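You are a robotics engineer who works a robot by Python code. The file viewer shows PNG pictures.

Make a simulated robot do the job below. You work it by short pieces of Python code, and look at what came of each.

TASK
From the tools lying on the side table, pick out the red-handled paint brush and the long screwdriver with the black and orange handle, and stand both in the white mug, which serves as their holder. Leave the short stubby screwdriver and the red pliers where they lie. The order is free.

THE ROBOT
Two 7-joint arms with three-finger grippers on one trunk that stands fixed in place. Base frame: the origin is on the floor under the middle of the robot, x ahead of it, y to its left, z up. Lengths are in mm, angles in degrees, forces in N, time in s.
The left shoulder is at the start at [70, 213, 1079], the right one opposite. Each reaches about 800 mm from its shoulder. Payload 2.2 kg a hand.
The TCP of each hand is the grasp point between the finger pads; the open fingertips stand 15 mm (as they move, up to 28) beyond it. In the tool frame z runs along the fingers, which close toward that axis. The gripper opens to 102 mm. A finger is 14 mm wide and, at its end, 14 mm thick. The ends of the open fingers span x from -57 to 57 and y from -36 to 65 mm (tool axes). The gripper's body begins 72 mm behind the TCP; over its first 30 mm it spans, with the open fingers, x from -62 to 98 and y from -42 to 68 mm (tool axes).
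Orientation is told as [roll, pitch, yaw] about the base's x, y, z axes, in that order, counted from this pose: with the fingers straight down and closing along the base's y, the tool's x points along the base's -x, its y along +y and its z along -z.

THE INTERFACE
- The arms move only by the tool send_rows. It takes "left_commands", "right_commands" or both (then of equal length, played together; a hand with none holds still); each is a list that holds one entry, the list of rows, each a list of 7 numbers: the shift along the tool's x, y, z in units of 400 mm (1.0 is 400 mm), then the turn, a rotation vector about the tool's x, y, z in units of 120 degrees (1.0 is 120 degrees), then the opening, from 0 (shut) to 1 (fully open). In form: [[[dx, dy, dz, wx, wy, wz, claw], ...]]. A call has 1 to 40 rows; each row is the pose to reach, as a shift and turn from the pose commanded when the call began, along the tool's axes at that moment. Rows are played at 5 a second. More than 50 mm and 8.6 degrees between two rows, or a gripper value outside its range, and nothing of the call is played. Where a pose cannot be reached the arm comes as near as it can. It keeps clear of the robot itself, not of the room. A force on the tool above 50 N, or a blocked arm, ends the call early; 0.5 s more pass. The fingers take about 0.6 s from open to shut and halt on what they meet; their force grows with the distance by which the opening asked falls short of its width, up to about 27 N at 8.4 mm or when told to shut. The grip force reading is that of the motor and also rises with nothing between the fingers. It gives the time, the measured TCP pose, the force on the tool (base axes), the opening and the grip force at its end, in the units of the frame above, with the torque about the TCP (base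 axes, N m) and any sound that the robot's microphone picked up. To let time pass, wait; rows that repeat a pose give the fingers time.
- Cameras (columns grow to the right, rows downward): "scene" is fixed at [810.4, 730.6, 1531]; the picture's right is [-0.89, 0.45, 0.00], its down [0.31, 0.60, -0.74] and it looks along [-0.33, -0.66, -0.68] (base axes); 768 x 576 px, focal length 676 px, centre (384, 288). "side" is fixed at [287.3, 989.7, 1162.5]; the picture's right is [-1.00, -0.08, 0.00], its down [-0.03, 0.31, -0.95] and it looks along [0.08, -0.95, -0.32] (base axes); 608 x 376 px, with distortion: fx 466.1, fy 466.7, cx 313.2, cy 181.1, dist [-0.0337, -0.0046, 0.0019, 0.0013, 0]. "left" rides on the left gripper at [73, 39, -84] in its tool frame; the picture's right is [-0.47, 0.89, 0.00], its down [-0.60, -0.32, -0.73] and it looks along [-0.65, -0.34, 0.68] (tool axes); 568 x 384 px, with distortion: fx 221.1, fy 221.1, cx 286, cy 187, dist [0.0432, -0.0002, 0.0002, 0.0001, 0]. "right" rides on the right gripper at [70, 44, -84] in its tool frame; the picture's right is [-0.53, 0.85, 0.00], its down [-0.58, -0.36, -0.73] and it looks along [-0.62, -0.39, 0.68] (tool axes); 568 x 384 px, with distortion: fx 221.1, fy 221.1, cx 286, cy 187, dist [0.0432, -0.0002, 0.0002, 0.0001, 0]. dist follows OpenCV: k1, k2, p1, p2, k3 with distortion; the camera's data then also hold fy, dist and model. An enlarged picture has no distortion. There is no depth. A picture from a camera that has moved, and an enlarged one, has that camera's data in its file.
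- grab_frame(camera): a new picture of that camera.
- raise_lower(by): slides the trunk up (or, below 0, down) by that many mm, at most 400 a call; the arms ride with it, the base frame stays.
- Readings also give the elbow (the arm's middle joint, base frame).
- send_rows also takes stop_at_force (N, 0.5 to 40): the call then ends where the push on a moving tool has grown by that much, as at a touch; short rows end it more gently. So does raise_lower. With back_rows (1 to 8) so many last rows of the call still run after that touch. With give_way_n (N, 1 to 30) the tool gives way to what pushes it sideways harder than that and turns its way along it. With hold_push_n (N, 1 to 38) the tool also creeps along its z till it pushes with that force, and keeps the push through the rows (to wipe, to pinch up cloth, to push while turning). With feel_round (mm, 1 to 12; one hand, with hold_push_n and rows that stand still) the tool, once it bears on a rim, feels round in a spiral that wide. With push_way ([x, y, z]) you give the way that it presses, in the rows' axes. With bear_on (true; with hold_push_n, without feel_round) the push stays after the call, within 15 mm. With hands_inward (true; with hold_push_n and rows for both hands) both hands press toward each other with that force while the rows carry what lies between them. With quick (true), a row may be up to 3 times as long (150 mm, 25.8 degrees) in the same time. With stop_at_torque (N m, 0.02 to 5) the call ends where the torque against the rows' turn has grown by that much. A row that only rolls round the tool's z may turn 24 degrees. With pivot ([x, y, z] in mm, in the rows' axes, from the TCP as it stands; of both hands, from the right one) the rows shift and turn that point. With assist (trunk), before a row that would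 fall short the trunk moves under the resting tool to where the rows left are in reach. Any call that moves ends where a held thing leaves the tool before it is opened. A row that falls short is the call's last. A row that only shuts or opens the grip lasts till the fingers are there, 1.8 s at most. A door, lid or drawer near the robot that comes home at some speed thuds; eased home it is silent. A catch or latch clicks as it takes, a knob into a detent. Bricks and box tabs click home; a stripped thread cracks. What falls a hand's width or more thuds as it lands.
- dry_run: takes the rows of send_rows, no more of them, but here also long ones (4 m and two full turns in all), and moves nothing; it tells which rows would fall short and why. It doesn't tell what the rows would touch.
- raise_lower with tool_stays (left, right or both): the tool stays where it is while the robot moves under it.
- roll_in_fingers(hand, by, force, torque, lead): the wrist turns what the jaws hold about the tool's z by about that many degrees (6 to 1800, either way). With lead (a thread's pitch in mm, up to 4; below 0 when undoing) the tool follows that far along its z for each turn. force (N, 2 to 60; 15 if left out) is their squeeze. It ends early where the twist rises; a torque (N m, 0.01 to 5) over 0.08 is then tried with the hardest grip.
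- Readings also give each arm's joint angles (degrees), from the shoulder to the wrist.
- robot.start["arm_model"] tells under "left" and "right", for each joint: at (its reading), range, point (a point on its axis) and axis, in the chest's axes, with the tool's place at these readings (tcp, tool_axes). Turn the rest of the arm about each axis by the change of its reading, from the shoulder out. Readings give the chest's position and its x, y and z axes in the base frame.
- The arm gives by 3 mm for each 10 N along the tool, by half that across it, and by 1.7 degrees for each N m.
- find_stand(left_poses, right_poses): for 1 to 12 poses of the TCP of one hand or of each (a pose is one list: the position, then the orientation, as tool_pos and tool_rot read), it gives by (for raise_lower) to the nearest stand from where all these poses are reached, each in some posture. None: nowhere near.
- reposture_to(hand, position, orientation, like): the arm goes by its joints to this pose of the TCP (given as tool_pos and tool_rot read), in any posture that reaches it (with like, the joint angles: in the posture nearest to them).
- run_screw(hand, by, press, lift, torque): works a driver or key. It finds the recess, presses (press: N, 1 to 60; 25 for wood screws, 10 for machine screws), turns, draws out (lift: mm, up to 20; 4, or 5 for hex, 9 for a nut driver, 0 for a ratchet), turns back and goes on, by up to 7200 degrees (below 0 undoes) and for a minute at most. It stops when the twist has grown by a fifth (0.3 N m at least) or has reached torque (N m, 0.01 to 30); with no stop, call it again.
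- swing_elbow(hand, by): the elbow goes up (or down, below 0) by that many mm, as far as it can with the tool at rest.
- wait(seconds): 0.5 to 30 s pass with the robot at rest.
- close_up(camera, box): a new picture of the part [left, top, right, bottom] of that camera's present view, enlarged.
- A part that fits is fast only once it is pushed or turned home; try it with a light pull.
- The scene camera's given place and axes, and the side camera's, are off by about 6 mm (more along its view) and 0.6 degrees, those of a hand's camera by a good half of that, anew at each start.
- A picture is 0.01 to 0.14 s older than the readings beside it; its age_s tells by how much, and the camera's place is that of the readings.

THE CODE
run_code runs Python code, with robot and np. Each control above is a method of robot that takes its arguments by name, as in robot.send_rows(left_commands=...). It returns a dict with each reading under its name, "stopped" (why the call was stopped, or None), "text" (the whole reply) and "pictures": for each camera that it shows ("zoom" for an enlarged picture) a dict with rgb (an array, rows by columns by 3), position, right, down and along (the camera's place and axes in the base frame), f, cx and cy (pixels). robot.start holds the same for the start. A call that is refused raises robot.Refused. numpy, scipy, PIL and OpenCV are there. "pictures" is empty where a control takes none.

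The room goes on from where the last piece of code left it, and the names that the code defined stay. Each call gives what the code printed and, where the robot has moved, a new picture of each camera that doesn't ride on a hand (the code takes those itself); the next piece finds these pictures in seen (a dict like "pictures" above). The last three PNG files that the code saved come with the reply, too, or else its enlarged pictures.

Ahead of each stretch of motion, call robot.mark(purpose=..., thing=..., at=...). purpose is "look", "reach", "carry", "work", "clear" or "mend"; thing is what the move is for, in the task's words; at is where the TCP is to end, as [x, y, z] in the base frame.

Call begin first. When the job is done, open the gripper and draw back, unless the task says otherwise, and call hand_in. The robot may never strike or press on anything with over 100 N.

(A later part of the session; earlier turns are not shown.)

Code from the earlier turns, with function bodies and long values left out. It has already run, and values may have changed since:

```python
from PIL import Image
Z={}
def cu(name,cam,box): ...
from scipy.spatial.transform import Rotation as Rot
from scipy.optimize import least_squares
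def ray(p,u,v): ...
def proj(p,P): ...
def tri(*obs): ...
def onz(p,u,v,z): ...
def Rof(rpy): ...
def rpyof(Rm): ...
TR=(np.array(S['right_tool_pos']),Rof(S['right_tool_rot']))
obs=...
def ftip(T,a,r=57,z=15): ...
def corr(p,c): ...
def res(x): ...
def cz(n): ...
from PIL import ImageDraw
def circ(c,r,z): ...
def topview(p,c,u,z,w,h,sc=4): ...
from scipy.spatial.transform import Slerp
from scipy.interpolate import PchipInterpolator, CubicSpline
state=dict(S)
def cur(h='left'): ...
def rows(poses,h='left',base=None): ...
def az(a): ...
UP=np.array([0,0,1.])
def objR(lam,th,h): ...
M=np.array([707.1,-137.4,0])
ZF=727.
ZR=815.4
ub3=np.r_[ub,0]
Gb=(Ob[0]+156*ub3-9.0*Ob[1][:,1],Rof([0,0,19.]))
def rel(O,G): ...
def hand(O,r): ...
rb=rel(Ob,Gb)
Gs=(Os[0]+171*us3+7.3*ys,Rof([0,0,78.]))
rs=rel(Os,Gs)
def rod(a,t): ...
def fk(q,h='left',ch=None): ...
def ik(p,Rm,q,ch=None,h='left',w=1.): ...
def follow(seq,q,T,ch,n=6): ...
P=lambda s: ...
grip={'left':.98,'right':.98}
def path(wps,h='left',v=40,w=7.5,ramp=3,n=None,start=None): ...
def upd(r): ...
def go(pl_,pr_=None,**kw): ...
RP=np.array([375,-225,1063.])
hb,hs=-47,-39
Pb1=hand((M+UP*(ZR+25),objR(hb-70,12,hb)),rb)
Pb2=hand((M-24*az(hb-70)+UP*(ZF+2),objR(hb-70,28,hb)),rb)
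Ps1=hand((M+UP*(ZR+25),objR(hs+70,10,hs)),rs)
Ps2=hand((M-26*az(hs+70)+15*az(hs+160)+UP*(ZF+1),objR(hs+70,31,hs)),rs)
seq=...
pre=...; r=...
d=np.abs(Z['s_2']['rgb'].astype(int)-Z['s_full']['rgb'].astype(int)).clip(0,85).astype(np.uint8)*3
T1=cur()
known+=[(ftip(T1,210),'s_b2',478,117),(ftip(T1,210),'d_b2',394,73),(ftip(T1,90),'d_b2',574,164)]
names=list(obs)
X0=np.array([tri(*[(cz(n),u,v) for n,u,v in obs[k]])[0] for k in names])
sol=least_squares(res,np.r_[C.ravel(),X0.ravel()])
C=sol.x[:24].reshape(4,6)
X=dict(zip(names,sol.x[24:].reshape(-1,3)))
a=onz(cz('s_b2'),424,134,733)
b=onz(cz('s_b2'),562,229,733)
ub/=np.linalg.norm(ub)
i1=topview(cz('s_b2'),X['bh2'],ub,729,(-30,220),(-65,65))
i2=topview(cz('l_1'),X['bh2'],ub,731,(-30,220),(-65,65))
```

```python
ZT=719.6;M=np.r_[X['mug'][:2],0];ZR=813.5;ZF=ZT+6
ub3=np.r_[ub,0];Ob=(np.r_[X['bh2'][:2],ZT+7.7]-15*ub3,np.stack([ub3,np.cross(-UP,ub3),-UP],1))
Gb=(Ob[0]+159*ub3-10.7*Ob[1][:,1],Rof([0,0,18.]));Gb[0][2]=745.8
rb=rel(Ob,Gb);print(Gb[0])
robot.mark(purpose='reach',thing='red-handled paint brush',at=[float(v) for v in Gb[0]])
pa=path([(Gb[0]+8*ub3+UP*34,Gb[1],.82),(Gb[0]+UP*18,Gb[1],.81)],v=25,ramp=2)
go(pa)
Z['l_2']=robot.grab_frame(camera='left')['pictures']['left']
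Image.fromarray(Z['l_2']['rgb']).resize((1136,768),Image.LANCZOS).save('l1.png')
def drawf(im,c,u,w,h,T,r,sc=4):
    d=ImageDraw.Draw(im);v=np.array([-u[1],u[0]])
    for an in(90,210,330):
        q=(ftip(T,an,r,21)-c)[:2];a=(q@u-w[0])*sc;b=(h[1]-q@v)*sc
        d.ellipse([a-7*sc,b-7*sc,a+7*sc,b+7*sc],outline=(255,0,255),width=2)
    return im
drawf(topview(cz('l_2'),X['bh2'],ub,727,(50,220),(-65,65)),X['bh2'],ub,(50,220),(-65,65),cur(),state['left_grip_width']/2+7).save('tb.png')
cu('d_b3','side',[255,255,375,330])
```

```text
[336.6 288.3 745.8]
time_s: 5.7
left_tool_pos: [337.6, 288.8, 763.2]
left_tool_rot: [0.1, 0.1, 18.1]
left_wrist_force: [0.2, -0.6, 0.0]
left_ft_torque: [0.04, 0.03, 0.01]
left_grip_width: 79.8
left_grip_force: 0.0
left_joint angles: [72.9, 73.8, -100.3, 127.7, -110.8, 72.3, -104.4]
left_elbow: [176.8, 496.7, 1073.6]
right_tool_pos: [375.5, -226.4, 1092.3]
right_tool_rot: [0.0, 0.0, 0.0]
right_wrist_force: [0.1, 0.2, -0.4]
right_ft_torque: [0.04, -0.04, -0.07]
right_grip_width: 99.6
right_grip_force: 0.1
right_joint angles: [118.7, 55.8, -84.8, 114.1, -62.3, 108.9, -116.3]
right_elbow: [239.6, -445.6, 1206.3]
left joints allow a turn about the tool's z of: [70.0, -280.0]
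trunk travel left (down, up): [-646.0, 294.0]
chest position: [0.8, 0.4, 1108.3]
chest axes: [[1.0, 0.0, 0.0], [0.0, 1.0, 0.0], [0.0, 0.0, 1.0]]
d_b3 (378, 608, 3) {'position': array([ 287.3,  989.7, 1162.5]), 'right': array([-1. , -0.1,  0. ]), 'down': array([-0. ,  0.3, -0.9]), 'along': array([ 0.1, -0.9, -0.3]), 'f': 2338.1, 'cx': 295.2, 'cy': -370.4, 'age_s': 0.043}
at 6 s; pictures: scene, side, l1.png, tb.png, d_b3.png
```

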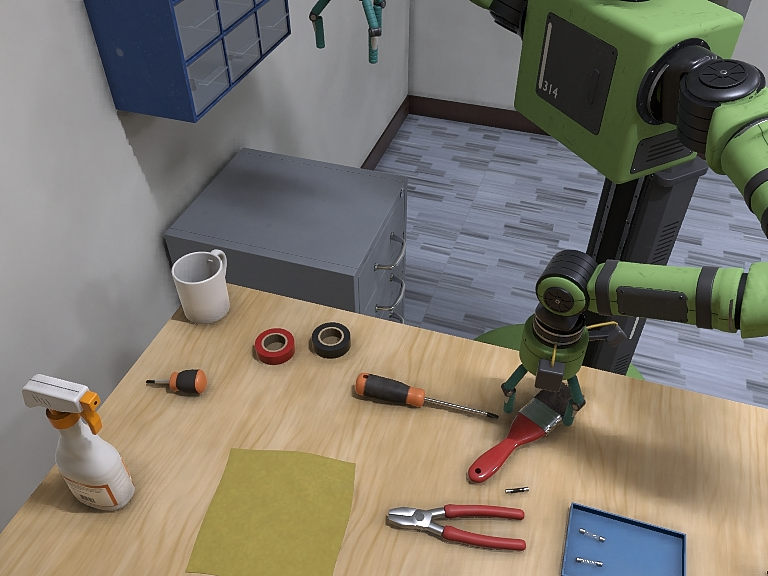

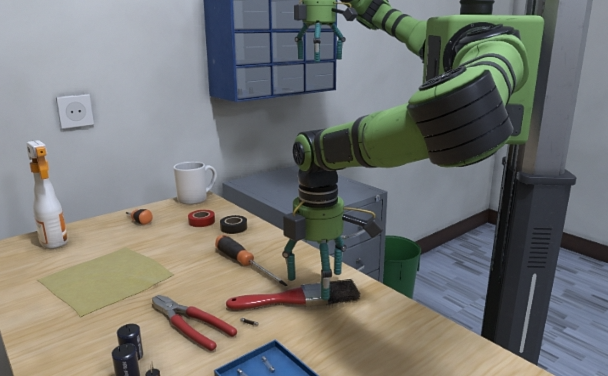

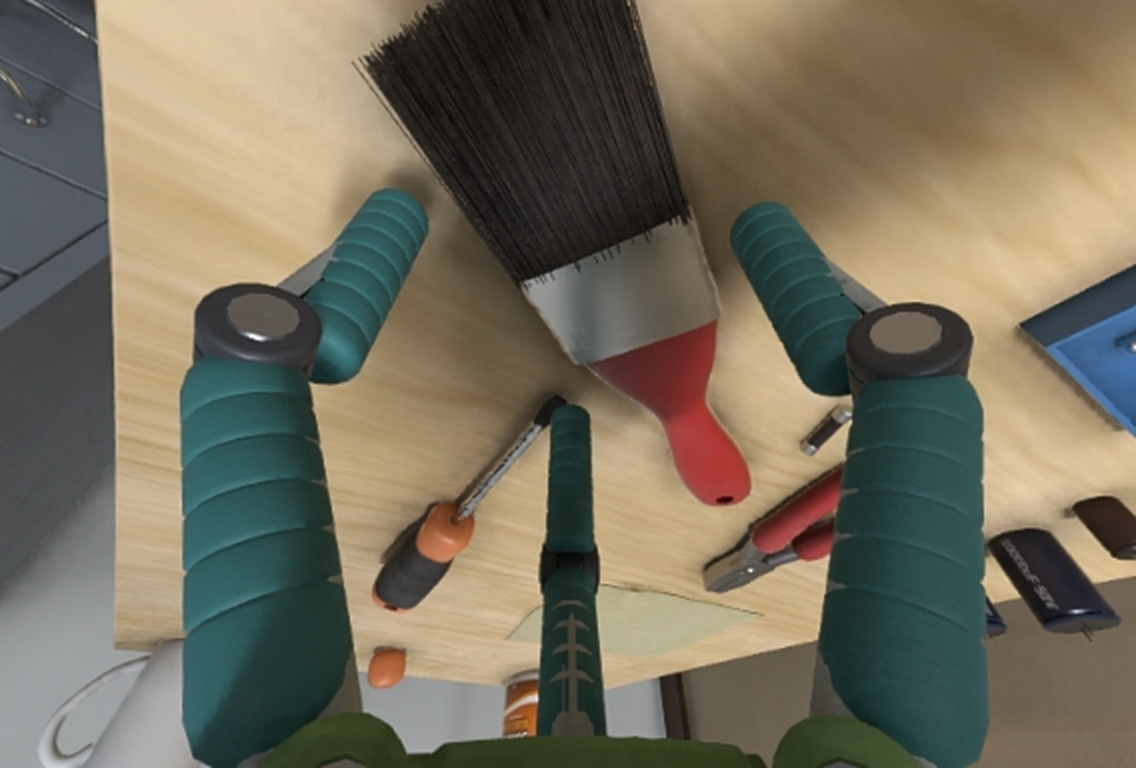

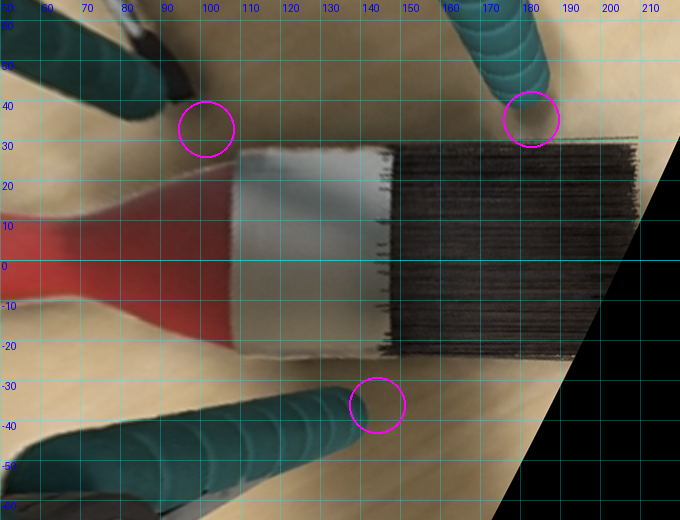

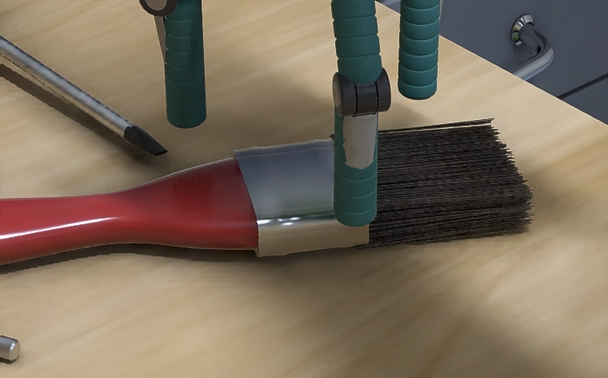

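```python
def upd(r):
    state.update({k:v for k,v in r.items() if k!='pictures'})
    print(' | '.join(l for l in r['text'].split('\n') if not l.startswith(('right_','chest axes','trunk'))),'| stopped:',r['stopped']);return r
G=(Gb[0]-1.0*Ob[1][:,1]+.8*ub3,Gb[1])
r=go(path([(*G,.81)],n=4,ramp=1),stop_at_force=8)
if not r['stopped']:
    T=cur();go([(*T,.55),(*T,.55)])
Z['l_3']=robot.grab_frame(camera='left')['pictures']['left']
Image.fromarray(Z['l_3']['rgb']).resize((1136,768),Image.LANCZOS).save('l1.png')
cu('d_b3','side',[215,245,375,345]);cu('s_b3','scene',[445,370,605,490])
```

```text
time_s: 7.1 | left_tool_pos: [336.5, 287.2, 746.6] | left_tool_rot: [-0.4, -0.3, 17.7] | left_wrist_force: [0.5, 0.2, -0.6] | left_ft_torque: [0.02, 0.02, 0.0] | left_grip_width: 79.8 | left_grip_force: 0.1 | left_joint angles: [70.7, 72.9, -101.3, 126.6, -113.6, 69.8, -103.8] | left_elbow: [177.5, 493.3, 1065.9] | left joints allow a turn about the tool's z of: [70.0, -280.0] | chest position: [0.8, 0.4, 1108.3] | stopped: None
time_s: 7.9 | left_tool_pos: [336.7, 287.3, 746.3] | left_tool_rot: [-0.3, -0.3, 17.7] | left_wrist_force: [0.2, 0.4, 0.5] | left_mean force: [-0.03, 0.39, 0.17] | left_ft_torque: [0.02, -0.02, 0.03] | left_grip_width: 67.3 | left_grip_force: 27.4 | left_joint angles: [70.6, 72.9, -101.3, 126.6, -113.7, 69.8, -103.9] | left_elbow: [177.5, 493.3, 1065.9] | left joints allow a turn about the tool's z of: [70.0, -280.0] | chest position: [0.8, 0.4, 1108.3] | stopped: None
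d_b3 (378, 608, 3) {'position': array([ 287.3,  989.7, 1162.5]), 'right': array([-1. , -0.1,  0. ]), 'down': array([-0. ,  0.3, -0.9]), 'along': array([ 0.1, -0.9, -0.3]), 'f': 1749.1, 'cx': 373.2, 'cy': -239.5, 'age_s': 0.048}
s_b3 (576, 768, 3) {'position': array([ 810.4,  730.6, 1531. ]), 'right': array([-0.9,  0.5,  0. ]), 'down': array([ 0.3,  0.6, -0.7]), 'along': array([-0.3, -0.7, -0.7]), 'f': 3246.8, 'cx': -292.8, 'cy': -393.6, 'age_s': 0.053}
at 8 s; pictures: scene, side, l1.png, d_b3.png, s_b3.png
```

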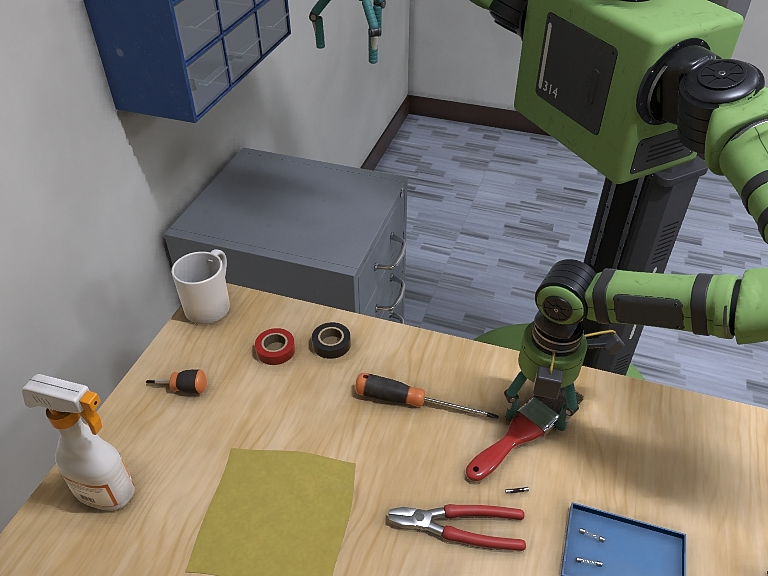

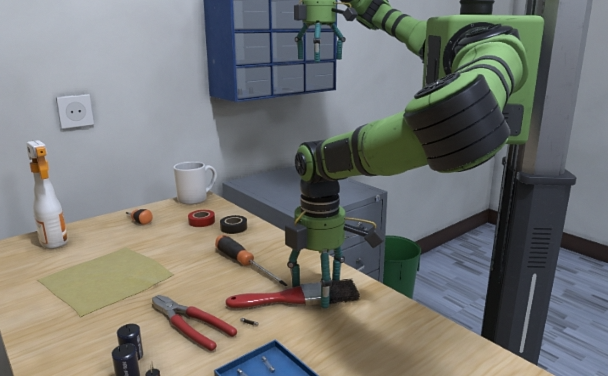

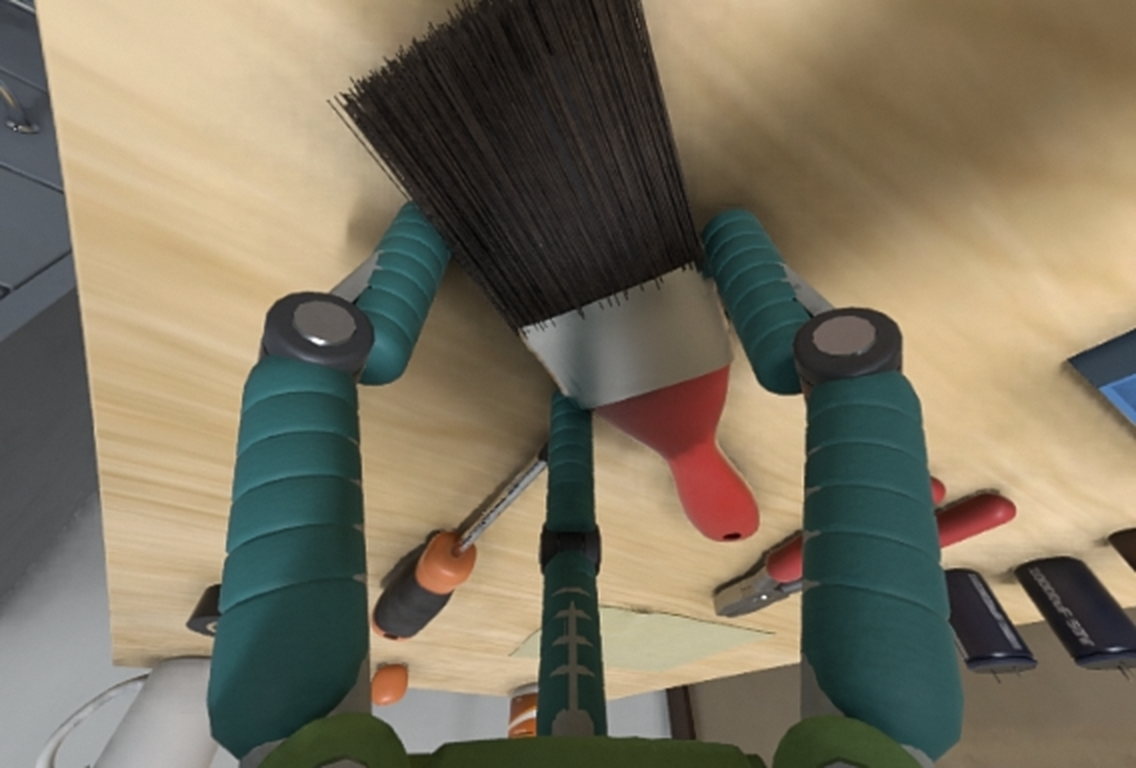

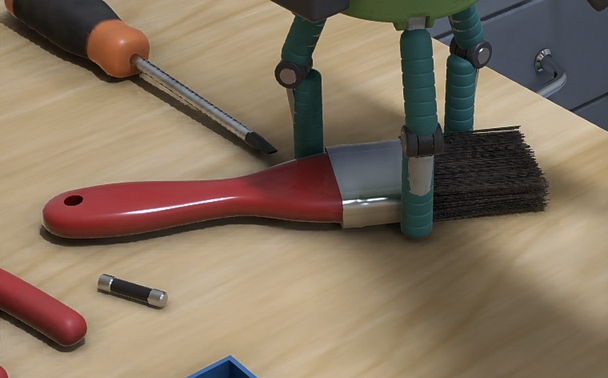

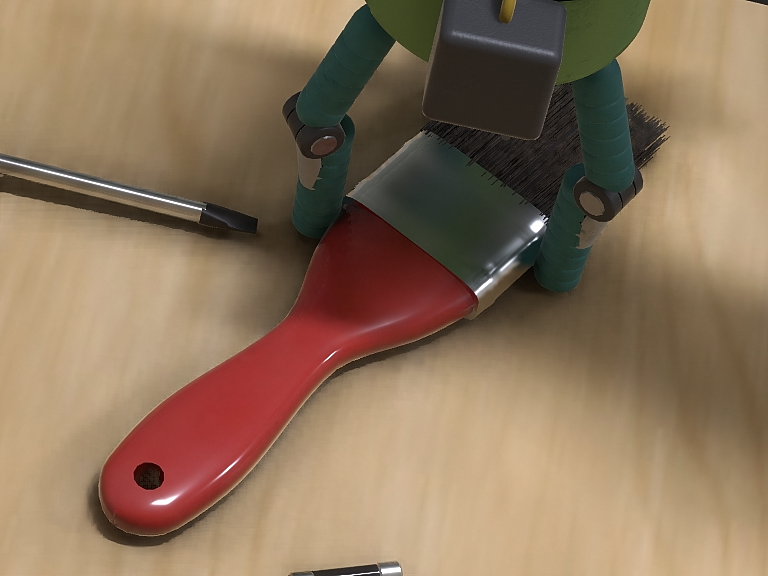

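```python
h3,e=tri((cz('s_b3'),149,475.5),(cz('d_b3'),73,200),(cz('l_3'),732/2,536/2));print(h3,e)
fc,e=tri((cz('s_b3'),473,319),(cz('d_b3'),342,228));print(fc,e)
a=onz(cz('s_b3'),420,130,733);b=onz(cz('s_b3'),354,200,733);a0=onz(cz('s_b2'),424,134,733);print(a-a0)
u=np.r_[((X['bh2']+155*ub3+(a-a0))-h3)[:2],0];u/=np.linalg.norm(u)
Ob=(np.r_[h3[:2],ZT+8.5]-15*u,np.stack([u,np.cross(-UP,u),-UP],1));rb=rel(Ob,cur());print(rb[0],np.degrees(Rot.from_matrix(rb[1]).as_rotvec()))
ss=np.array([0,1,3,10,20,35,50,65,80,88,96,106,116,126,129,130,167,225]);hw=np.array([0,4,7,11.5,13.5,14.5,13.5,11,9,9.5,12.5,17,21,23.5,24,25.5,25.5,25.5])
ht=np.array([0,2.5,4.5,6.5,7,7,7,6.5,6,6,6,6.5,6.5,6.5,6.5,7.5,7.5,7.5])
sg=np.r_[np.arange(0,10,1.),np.arange(10,226,2.)];an=np.linspace(0,2*np.pi,24,endpoint=False)
se=lambda c:np.sign(c)*np.abs(c)**.7
BP=np.array([[s,np.interp(s,ss,hw)*se(np.cos(t)),np.interp(s,ss,ht)*se(np.sin(t))] for s in sg for t in an])
def objof(T,r):
    Ro=T[1]@r[1].T;return T[0]-Ro@r[0],Ro
def clear(O,PT):
    W=PT@O[1].T+O[0];rr=np.linalg.norm(W[:,:2]-M[:2],axis=1)
    d=np.where(W[:,2]<ZR,36-rr,np.hypot(np.maximum(0,np.abs(rr-38)-2),W[:,2]-ZR))
    lo=W[:,2]<(ZF+ZR)/2
    return round(float(d[lo].min()),1) if lo.any() else None,round(float(d[~lo].min()),1),round(float(W[:,2].min()-ZF),1)
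lam=hb-66
for e0,th in((24,28),(25,28),(26,28),(26,29),(26,30)):
    print(e0,th,clear((M-e0*az(lam)+UP*(ZF+2),objR(lam,th,hb)),BP))
Pb1=hand((M+3*az(lam)+UP*(ZR+18),objR(lam,16,hb)),rb);Pb2=hand((M-25*az(lam)+UP*(ZF+2),objR(lam,28,hb)),rb)
T=cur();sl=Slerp([0,1],Rot.from_matrix([T[1],Pb1[1]]))
pa=path([(T[0]+UP*45,T[1],.55),(np.array([400,255,880.]),sl(.22).as_matrix(),.55),(np.array([570,40,990.]),sl(.72).as_matrix(),.55),(Pb1[0]+UP*18-15*az(hb),Pb1[1],.55),(*Pb1,.55)],w=7.8)
print(len(pa));q=np.array(state['left_joint angles'])
for p_,R_,g in pa[::2]+[(*Pb1,0),(*Pb2,0)]:
    q,e=ik(p_,R_,q);O=objof((p_,R_),rb);print(p_,O[0],q,round(e,1),clear(O,BP)[1])
print(robot.dry_run(left_commands=rows(pa+[(*Pb2,.55),(Pb2[0]-70*Pb2[1][:,2],Pb2[1],.55)]))['text'])
```

```text
[473.6 336.1 734.3] [0.1 0.2 0.3]
[355.2 329.2 722.5] [0.4 0.4]
[ 0.2 -1.8  0. ]
[160.   -9.8 -18.2] [ 0.3 -0.3 -1.9]
24 28 (6.7, -2.5, 1.0)
25 28 (5.7, -1.5, 1.0)
26 28 (4.7, -0.5, 1.0)
26 29 (5.0, -3.7, 1.0)
26 30 (5.2, -6.8, 0.9)
23
Traceback (most recent call last):
  File "code20", line 27, in <module>
    q,e=ik(p_,R_,q);O=objof((p_,R_),rb);print(p_,O[0],q,round(e,1),clear(O,BP)[1])
                                                                   ~~~~~^^^^^^
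  File "code20", line 18, in clear
    return round(float(d[lo].min()),1) if lo.any() else None,round(float(d[~lo].min()),1),round(float(W[:,2].min()-ZF),1)
                                                                         ~~~~~~~~~~^^
ValueError: zero-size array to reduction operation minimum which has no identity
at 8 s; pictures: none, as the robot has not moved
```

```python
def clear(O,PT):
    W=PT@O[1].T+O[0];rr=np.linalg.norm(W[:,:2]-M[:2],axis=1)
    d=np.where(W[:,2]<ZR,np.where(rr<60,36-rr,rr-40),np.hypot(np.maximum(0,np.abs(rr-38)-2),W[:,2]-ZR))
    lo=W[:,2]<(ZF+ZR)/2
    return round(float(d[lo].min(initial=999)),1),round(float(d[~lo].min(initial=999)),1),round(float(W[:,2].min()-ZF),1)
for e0,th in((27,26),(28,26),(28,27),(29,27),(29,28)):
    print(e0,th,clear((M-e0*az(lam)+UP*(ZF+2),objR(lam,th,hb)),BP))
Pb2=hand((M-28*az(lam)+UP*(ZF+2),objR(lam,27,hb)),rb)
q=np.array(state['left_joint angles'])
for p_,R_,g in pa[::2]+[(*Pb1,0),(*Pb2,0)]:
    q,e=ik(p_,R_,q);O=objof((p_,R_),rb);print(p_,O[0],q,round(e,1),clear(O,BP)[1])
print(robot.dry_run(left_commands=rows(pa+[(*Pb2,.55),(Pb2[0]-70*Pb2[1][:,2],Pb2[1],.55)]))['text'])
```

```text
27 26 (3.2, 3.0, 1.2)
28 26 (2.2, 3.6, 1.2)
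28 27 (2.5, 1.8, 1.1)
29 27 (1.5, 2.6, 1.1)
29 28 (1.7, 0.8, 1.0)
[336.7 287.3 752.7] [488.  340.2 734.5] [  70.4   73.5  -99.8  127.4 -112.9   70.9 -104.1] 0.0 999.0
[338.1 286.7 803.5] [489.  340.6 784.7] [  75.7   76.6  -95.1  131.5 -105.2   77.4 -105.2] 0.0 477.0
[370.  271.9 852.3] [509.7 344.9 817.7] [  80.2   77.   -88.9  124.9  -88.8   76.2 -105.4] 0.0 467.6
[406.5 250.4 886.1] [531.2 337.4 832.2] [  81.5   74.7  -85.1  116.9  -77.1   72.5 -103. ] 0.0 432.9
[445.8 212.9 920.1] [553.1 307.3 845.2] [ 81.8  70.1 -82.1 110.6 -68.9  67.  -96.1] 0.0 387.0
[485.5 163.9 949.1] [573.9 258.7 853. ] [ 81.3  64.2 -80.  106.7 -65.1  58.1 -86.1] 0.0 335.4
[526.2 106.4 973. ] [595.7 194.4 856.9] [ 80.6  56.9 -79.5 103.8 -66.1  46.  -73.3] 0.0 281.2
[567.3  44.2 989.3] [620.3 119.1 856.5] [ 80.8  47.8 -81.8 100.1 -72.9  31.9 -57.2] 0.0 219.7
[603.9 -22.2 998.4] [642.4  33.9 852.1] [ 76.2  36.4 -79.1  95.4 -98.9  21.7 -26.4] 0.0 141.3
[ 636.9  -90.9 1004.9] [664.1 -56.7 849.5] [  61.6   18.7  -60.7   86.9 -132.4   27.    -3.8] 0.0 60.4
[ 672.1 -151.2 1007.9] [ 694.6 -130.1  849.5] [  59.9    2.3  -54.4   70.2 -143.7   24.2   -1.1] 0.0 40.5
[ 683.2 -163.3  989.9] [ 705.6 -142.1  831.5] [  60.7   -0.7  -55.8   62.6 -140.5   19.4   -5. ] 0.0 31.1
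[ 683.2 -163.3  989.9] [ 705.6 -142.1  831.5] [  60.2   -1.   -54.9   62.6 -140.2   19.8   -6.3] 0.0 31.1
[ 684.3 -162.   877.8] [ 717.8 -113.6  727.6] [  60.6   -2.   -71.8   48.2 -132.1    5.5  -14.6] 0.0 1.8
every row is in reach
at 8 s; pictures: scene, side
```

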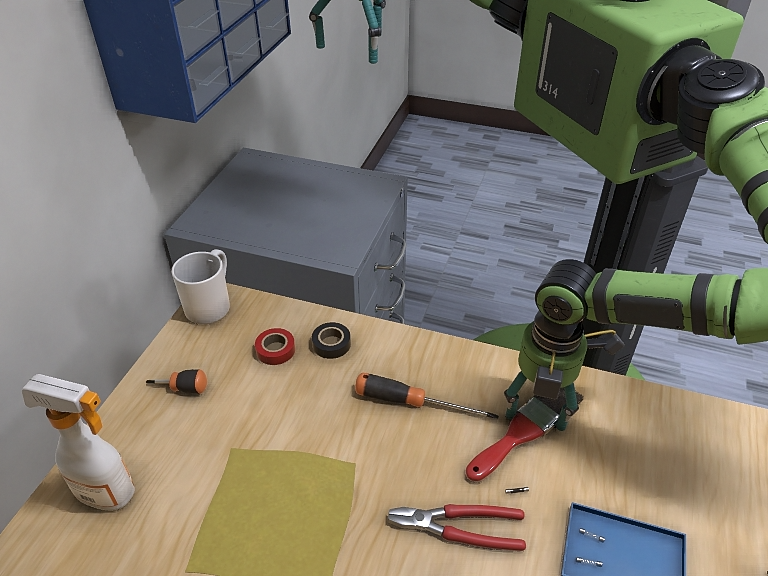

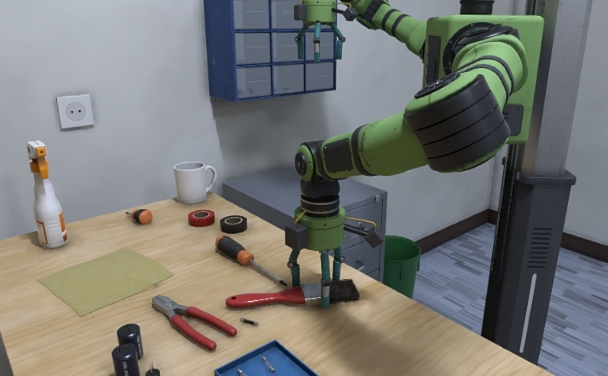

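```python
robot.mark(purpose='carry',thing='red-handled paint brush',at=[float(v) for v in Pb2[0]])
go(pa)
Z['l_4']=robot.grab_frame(camera='left')['pictures']['left']
Image.fromarray(Z['l_4']['rgb']).resize((1136,768),Image.LANCZOS).save('l1.png')
def cu(name,cam,box):
    p=robot.close_up(camera=cam,box=box)['pictures']['zoom'];Z[name]=p;Image.fromarray(p['rgb']).save(name+'.png');return p
def over(n,O=None,out=None):
    p=cz(n);im=Image.fromarray(p['rgb']);d=ImageDraw.Draw(im)
    d.line([tuple(q) for q in proj(p,circ(M,40,ZR-1))],fill=(0,255,0))
    if O is not None:d.line([tuple(q) for q in proj(p,out@O[1].T+O[0])],fill=(0,255,255))
    im.save(n+'.png')
BO=np.r_[np.c_[ss,hw,0*ss],np.c_[ss,-hw,0*ss][::-1]]
cu('d_4','side',[100,60,300,215]);cu('s_4','scene',[60,110,350,328])
O=objof(cur(),rb);over('d_4',O,BO);over('s_4',O,BO)
```

```text
time_s: 13.2 | left_tool_pos: [686.2, -161.6, 987.6] | left_tool_rot: [-61.2, 75.7, 71.6] | left_wrist_force: [-1.2, 0.1, -0.3] | left_ft_torque: [0.0, -0.01, 0.0] | left_grip_width: 67.3 | left_grip_force: 27.0 | left_joint angles: [65.6, 1.9, -65.6, 61.6, -145.5, 15.1, 10.2] | left_elbow: [350.7, 195.4, 994.8] | left joints allow a turn about the tool's z of: [210.0, -120.0] | chest position: [0.9, 0.3, 1107.9] | stopped: None
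at 13 s; pictures: scene, side, l1.png, d_4.png, s_4.png
```

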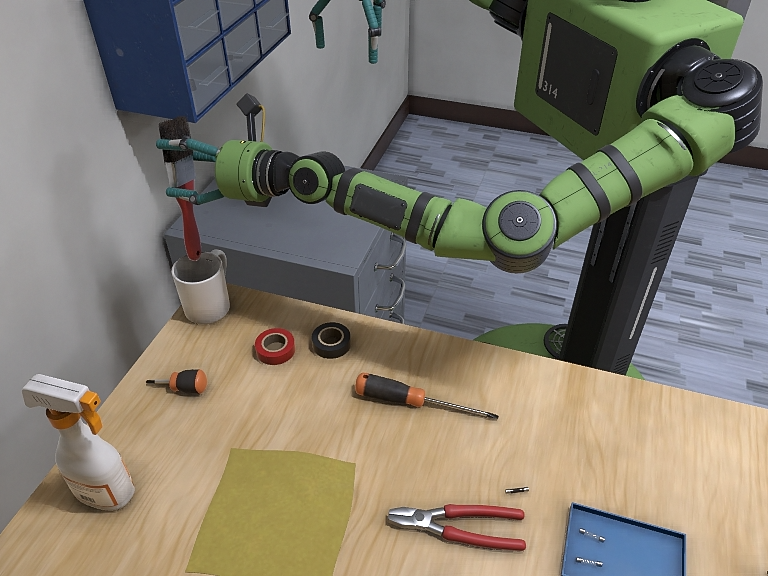

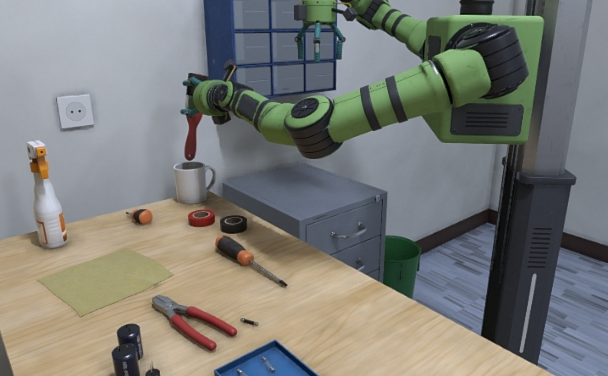

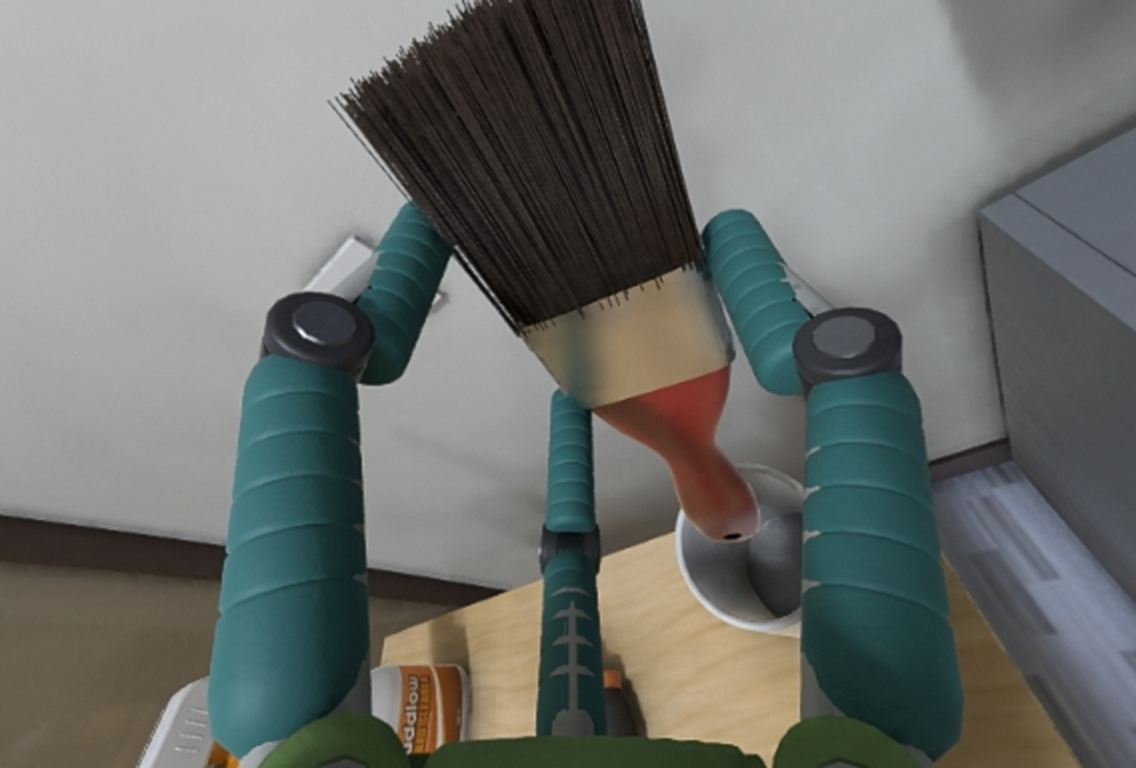

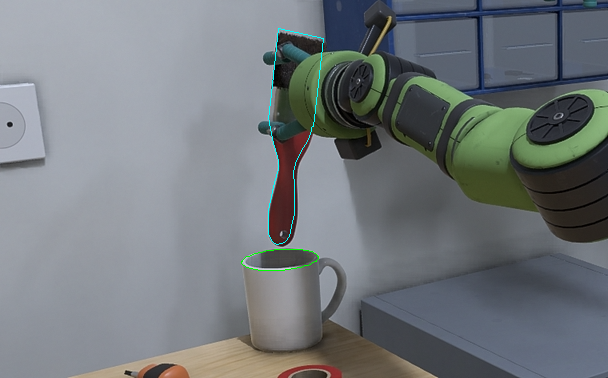

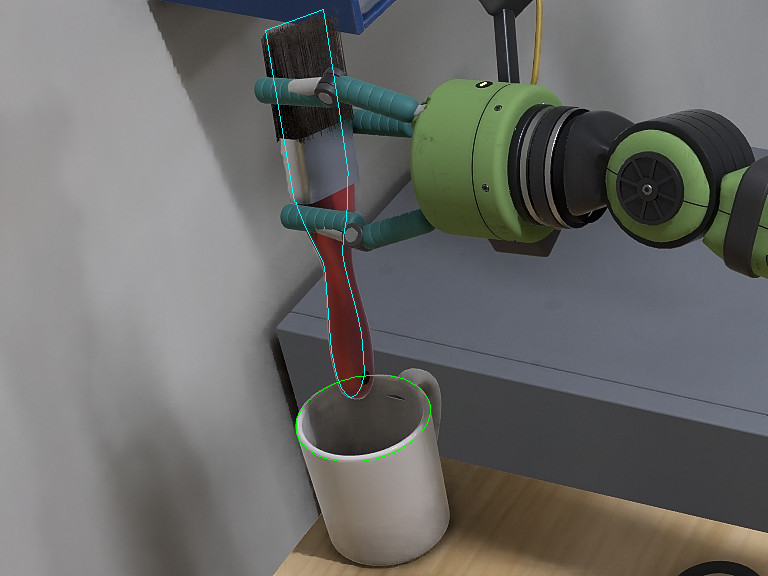

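```python
cu('l_4z','left',[310,220,460,322])
p=cz('l_4z');im=Image.fromarray(p['rgb']).resize((1136,766),Image.LANCZOS);d=ImageDraw.Draw(im)
for r_,z_,c_ in((40,ZR-2,(0,255,0)),(36,ZR-2,(0,255,0)),(36,ZF,(255,255,0))):
    for q in proj(p,circ(M,r_,z_))*2:d.ellipse([q[0]-1.5,q[1]-1.5,q[0]+1.5,q[1]+1.5],fill=c_)
d.line([tuple(q) for q in proj(p,BO@O[1].T+O[0])*2],fill=(0,255,255))
im.save('l_4z.png')
print(O[0],np.degrees(Rot.from_matrix(cur()[1]@Pb1[1].T).as_rotvec()))
```

```text
[ 708.4 -140.7  829.2] [-0.1  0.1  0.2]
at 13 s; pictures: l_4z.png
```

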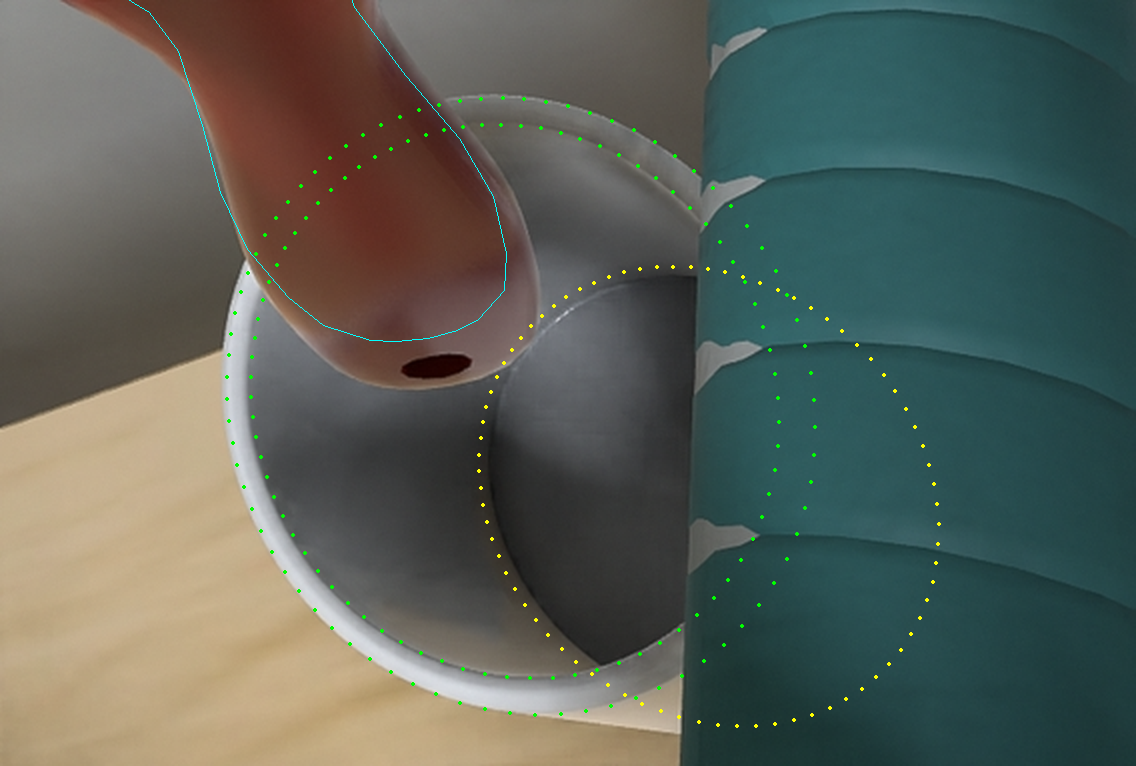

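```python
Pb2=hand((M-27.5*az(lam)+UP*(ZF+1),objR(lam,26.5,hb)),rb)
pa=path([(Pb2[0]+UP*9,Pb2[1],.55)],v=22,ramp=2)
cl=[clear(objof(x[:2],rb),BP) for x in pa];print(cl)
assert min(min(c[:2]) for c in cl)>1.5
r=go(pa)
if not r['stopped'] and np.linalg.norm(r['left_wrist_force'])<3.5:
    r=go(path([(Pb2[0]-UP*3,Pb2[1],.55)],n=5,ramp=1),stop_at_force=2.5)
O=objof(cur(),rb);print(O[0],clear(O,BP))
cu('l_5','left',[250,150,500,320]);cu('d_5','side',[130,105,290,215]);cu('s_5','scene',[110,170,320,328])
over('l_5');over('d_5',O,BO);over('s_5',O,BO)
```

```text
[(999.0, 28.9, 98.6), (999.0, 23.9, 84.2), (999.0, 17.7, 65.1), (999.0, 12.7, 46.2), (7.8, 8.2, 27.6), (4.1, 9.7, 13.7), (2.8, 8.5, 9.1)]
time_s: 15.2 | left_tool_pos: [683.8, -162.2, 888.6] | left_tool_rot: [-61.4, 65.1, 70.1] | left_wrist_force: [-0.3, -0.2, 0.7] | left_ft_torque: [0.02, 0.01, 0.02] | left_grip_width: 67.3 | left_grip_force: 27.1 | left_joint angles: [62.1, -0.9, -73.8, 50.5, -145.6, 6.4, 2.1] | left_elbow: [338.5, 181.5, 974.3] | left joints allow a turn about the tool's z of: [200.0, -140.0] | chest position: [0.9, 0.4, 1107.9] | stopped: None
time_s: 16.9 | left_tool_pos: [684.8, -160.7, 876.6] | left_tool_rot: [-61.5, 65.1, 69.4] | left_wrist_force: [0.0, 0.9, -0.6] | left_ft_torque: [-0.05, -0.03, 0.02] | left_grip_width: 67.3 | left_grip_force: 27.3 | left_joint angles: [63.1, -1.4, -77.6, 47.2, -142.7, 2.7, 2.3] | left_elbow: [341.2, 178.2, 977.9] | left joints allow a turn about the tool's z of: [200.0, -190.0] | chest position: [0.8, 0.5, 1107.8] | stopped in row 5 (left hand): the force on the tool changed by as much as was asked; the commanded pose now lies on the row's line, as far along as the tool got | stopped: stopped in row 5 (left hand): the force on the tool changed by as much as was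 asked; the commanded pose now lies on the row's line, as far along as the tool got
[ 718.  -113.8  725.8] (2.4, 1.7, -0.6)
at 17 s; pictures: scene, side, l_5.png, d_5.png, s_5.png
```

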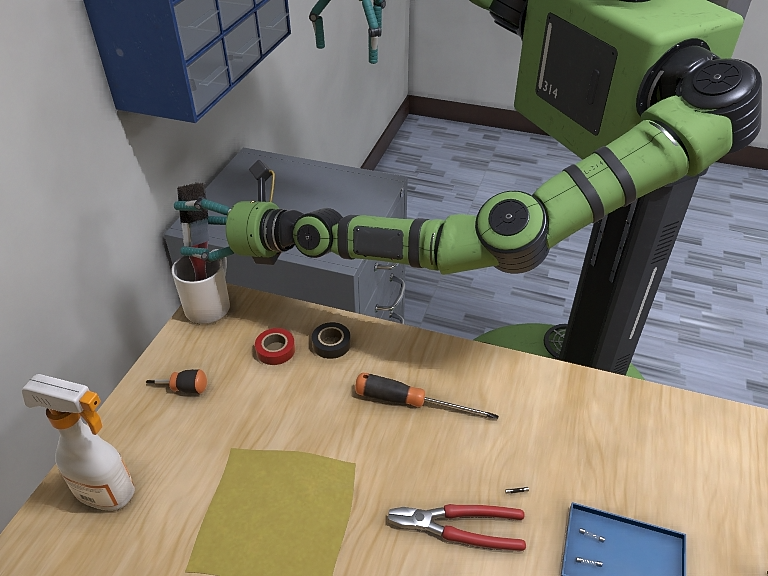

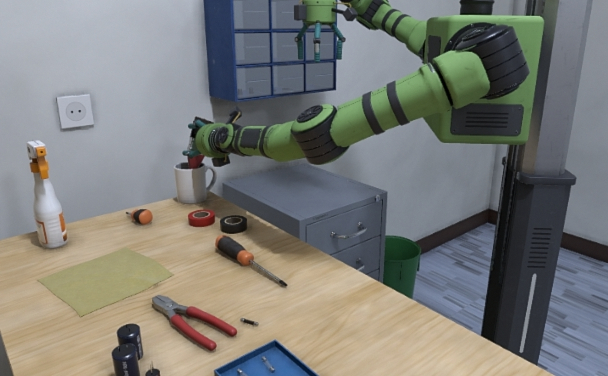

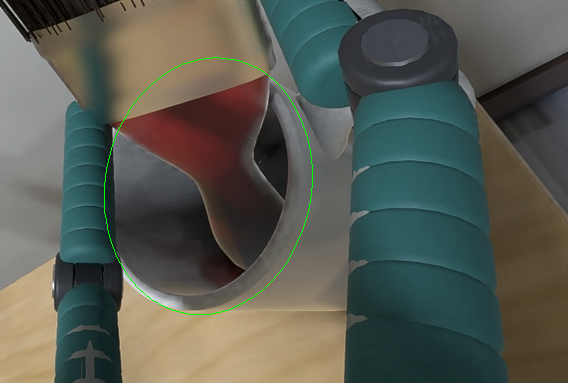

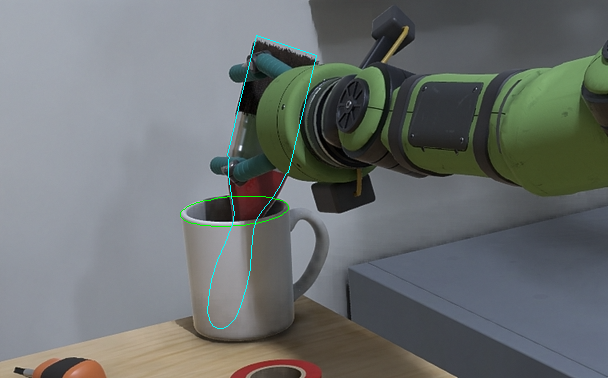

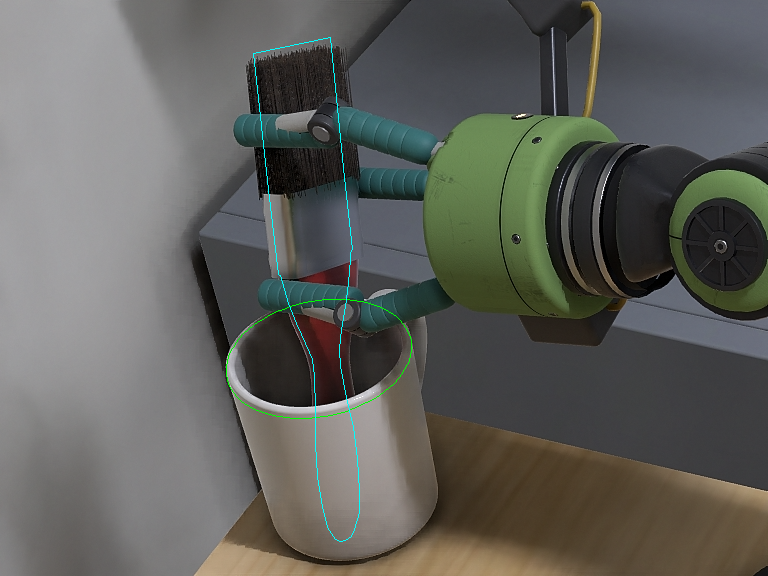

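```python
T=cur();back=T[0]-65*T[1][:,2]
robot.mark(purpose='clear',thing='red-handled paint brush',at=[float(v) for v in back])
go([(*T,.72),(*T,.80),(*T,.90)])
cu('l_5','left',[130,0,500,340]);cu('d_5','side',[130,105,290,215]);cu('s_5','scene',[110,170,320,328])
over('l_5');over('d_5');over('s_5')
```

```text
time_s: 18.3 | left_tool_pos: [684.4, -162.2, 875.8] | left_tool_rot: [-61.5, 65.1, 69.4] | left_wrist_force: [0.8, 0.5, 0.1] | left_mean force: [0.21, 0.2, 0.35] | left_ft_torque: [0.03, 0.01, -0.05] | left_grip_width: 89.9 | left_grip_force: 0.0 | left_joint angles: [62.9, -1.5, -77.3, 47.3, -142.9, 2.9, 2.2] | left_elbow: [341.0, 177.5, 977.1] | left joints allow a turn about the tool's z of: [200.0, -190.0] | chest position: [0.8, 0.4, 1107.9] | stopped: None
at 18 s; pictures: scene, side, l_5.png, d_5.png, s_5.png
```

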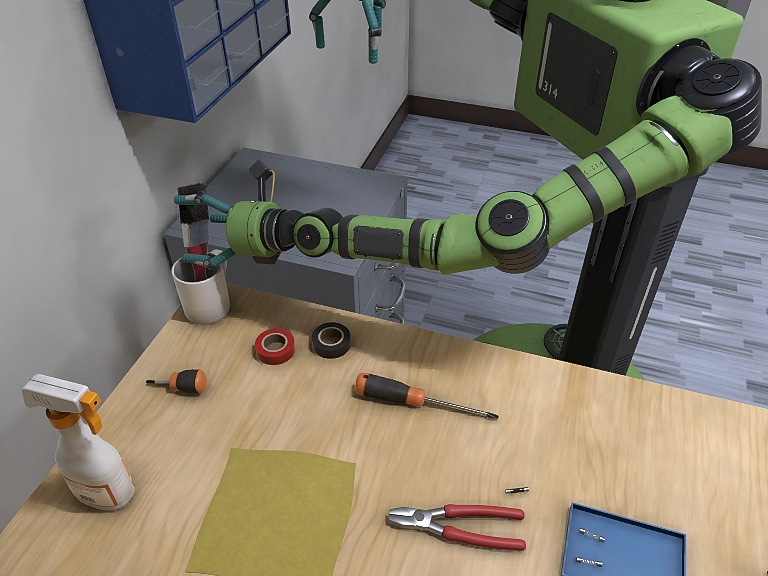

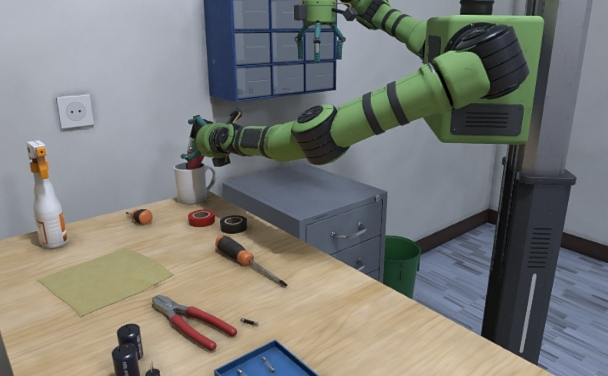

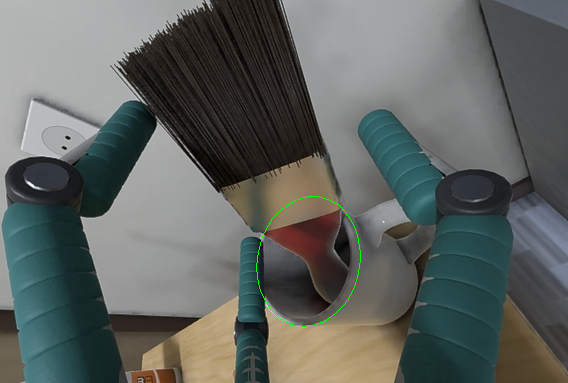

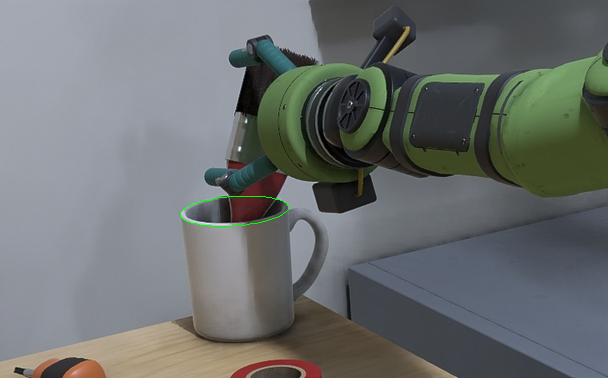

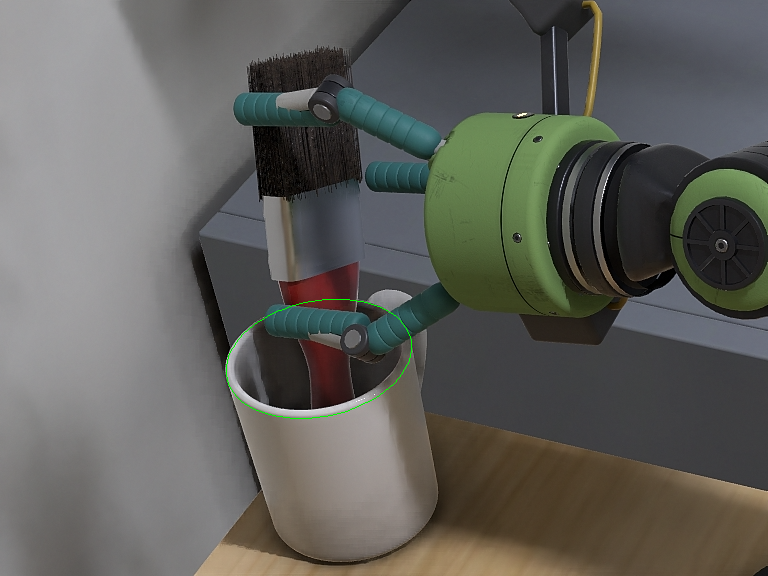

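```python
Obm=objof(cur(),rb)
us3=X['sdneck']-X['sdtip'];us3/=np.linalg.norm(us3);ys=np.cross(-UP,us3);ys/=np.linalg.norm(ys);us=us3[:2]/np.linalg.norm(us3[:2])
Os=(X['sdtip'].copy(),np.stack([us3,ys,np.cross(us3,ys)],1))
yaw=np.degrees(np.arctan2(us[1],us[0]))+120
Gs=(Os[0]+171*us3+7.3*ys,Rof([0,0,yaw]));Gs[0][2]=749.5
rs=rel(Os,Gs);print(Gs[0],yaw)
T=cur();sl=Slerp([0,1],Rot.from_matrix([T[1],Gs[1]]))
back=T[0]-45*T[1][:,2]+UP*3
pa=path([(back,T[1],.9),(np.array([585,-30,870.]),sl(.42).as_matrix(),.86),(Gs[0]+np.array([4,-10,75]),sl(.97).as_matrix(),.8),(Gs[0]+UP*40,Gs[1],.8)],v=36)
Ps1=hand((M+UP*(ZR+25),objR(hs+74,15,hs)),rs);Ps2=hand((M-26*az(hs+74)+15*az(hs+164)+UP*(ZF+1),objR(hs+74,31,hs)),rs)
r=robot.dry_run(left_commands=rows(pa+[(*Gs,.8),(Gs[0]+UP*60,Gs[1],.8),(*Ps1,.8),(*Ps2,.8)]));print(len(pa),r['text'])
for x in pa[:6]:print(x[0],T[1].T@(x[0]-T[0]))
if 'every row' in r['text']:
    robot.mark(purpose='reach',thing='long screwdriver with the black and orange handle',at=[float(v) for v in Gs[0]])
    go(pa)
    Z['l_6']=robot.grab_frame(camera='left')['pictures']['left']
    Image.fromarray(Z['l_6']['rgb']).resize((1136,768),Image.LANCZOS).save('l1.png')
    cu('d_6','side',[150,110,320,295]);cu('s_6','scene',[110,170,320,328]);over('s_6',Obm,BO);over('d_6',Obm,BO)
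```

```text
[517.  154.2 749.5] 78.77412324662828
17 every row is in reach
[ 680.5 -158.3  877.7] [ 0.7 -0.2 -5.8]
[ 669.  -146.5  883.4] [  3.   -0.7 -23.1]
[ 650.2 -125.   887.8] [  1.3  -1.  -51.9]
[629.6 -99.1 885.4] [ -8.   -0.2 -83.8]
[616.5 -81.6 882.1] [ -16.     0.4 -104.4]
[606.2 -66.6 878.6] [ -23.6    0.6 -121.3]
time_s: 22.4 | left_tool_pos: [520.0, 156.0, 791.0] | left_tool_rot: [0.1, -0.2, 78.6] | left_wrist_force: [0.6, -1.0, 0.3] | left_ft_torque: [-0.01, 0.01, 0.02] | left_grip_width: 81.4 | left_grip_force: 0.2 | left_joint angles: [79.8, 33.6, -94.4, 85.6, -97.9, 79.6, -48.4] | left_elbow: [331.1, 355.0, 1060.0] | left joints allow a turn about the tool's z of: [120.0, -220.0] | chest position: [0.8, 0.4, 1107.9] | stopped: None
at 22 s; pictures: scene, side, l1.png, s_6.png, d_6.png
```

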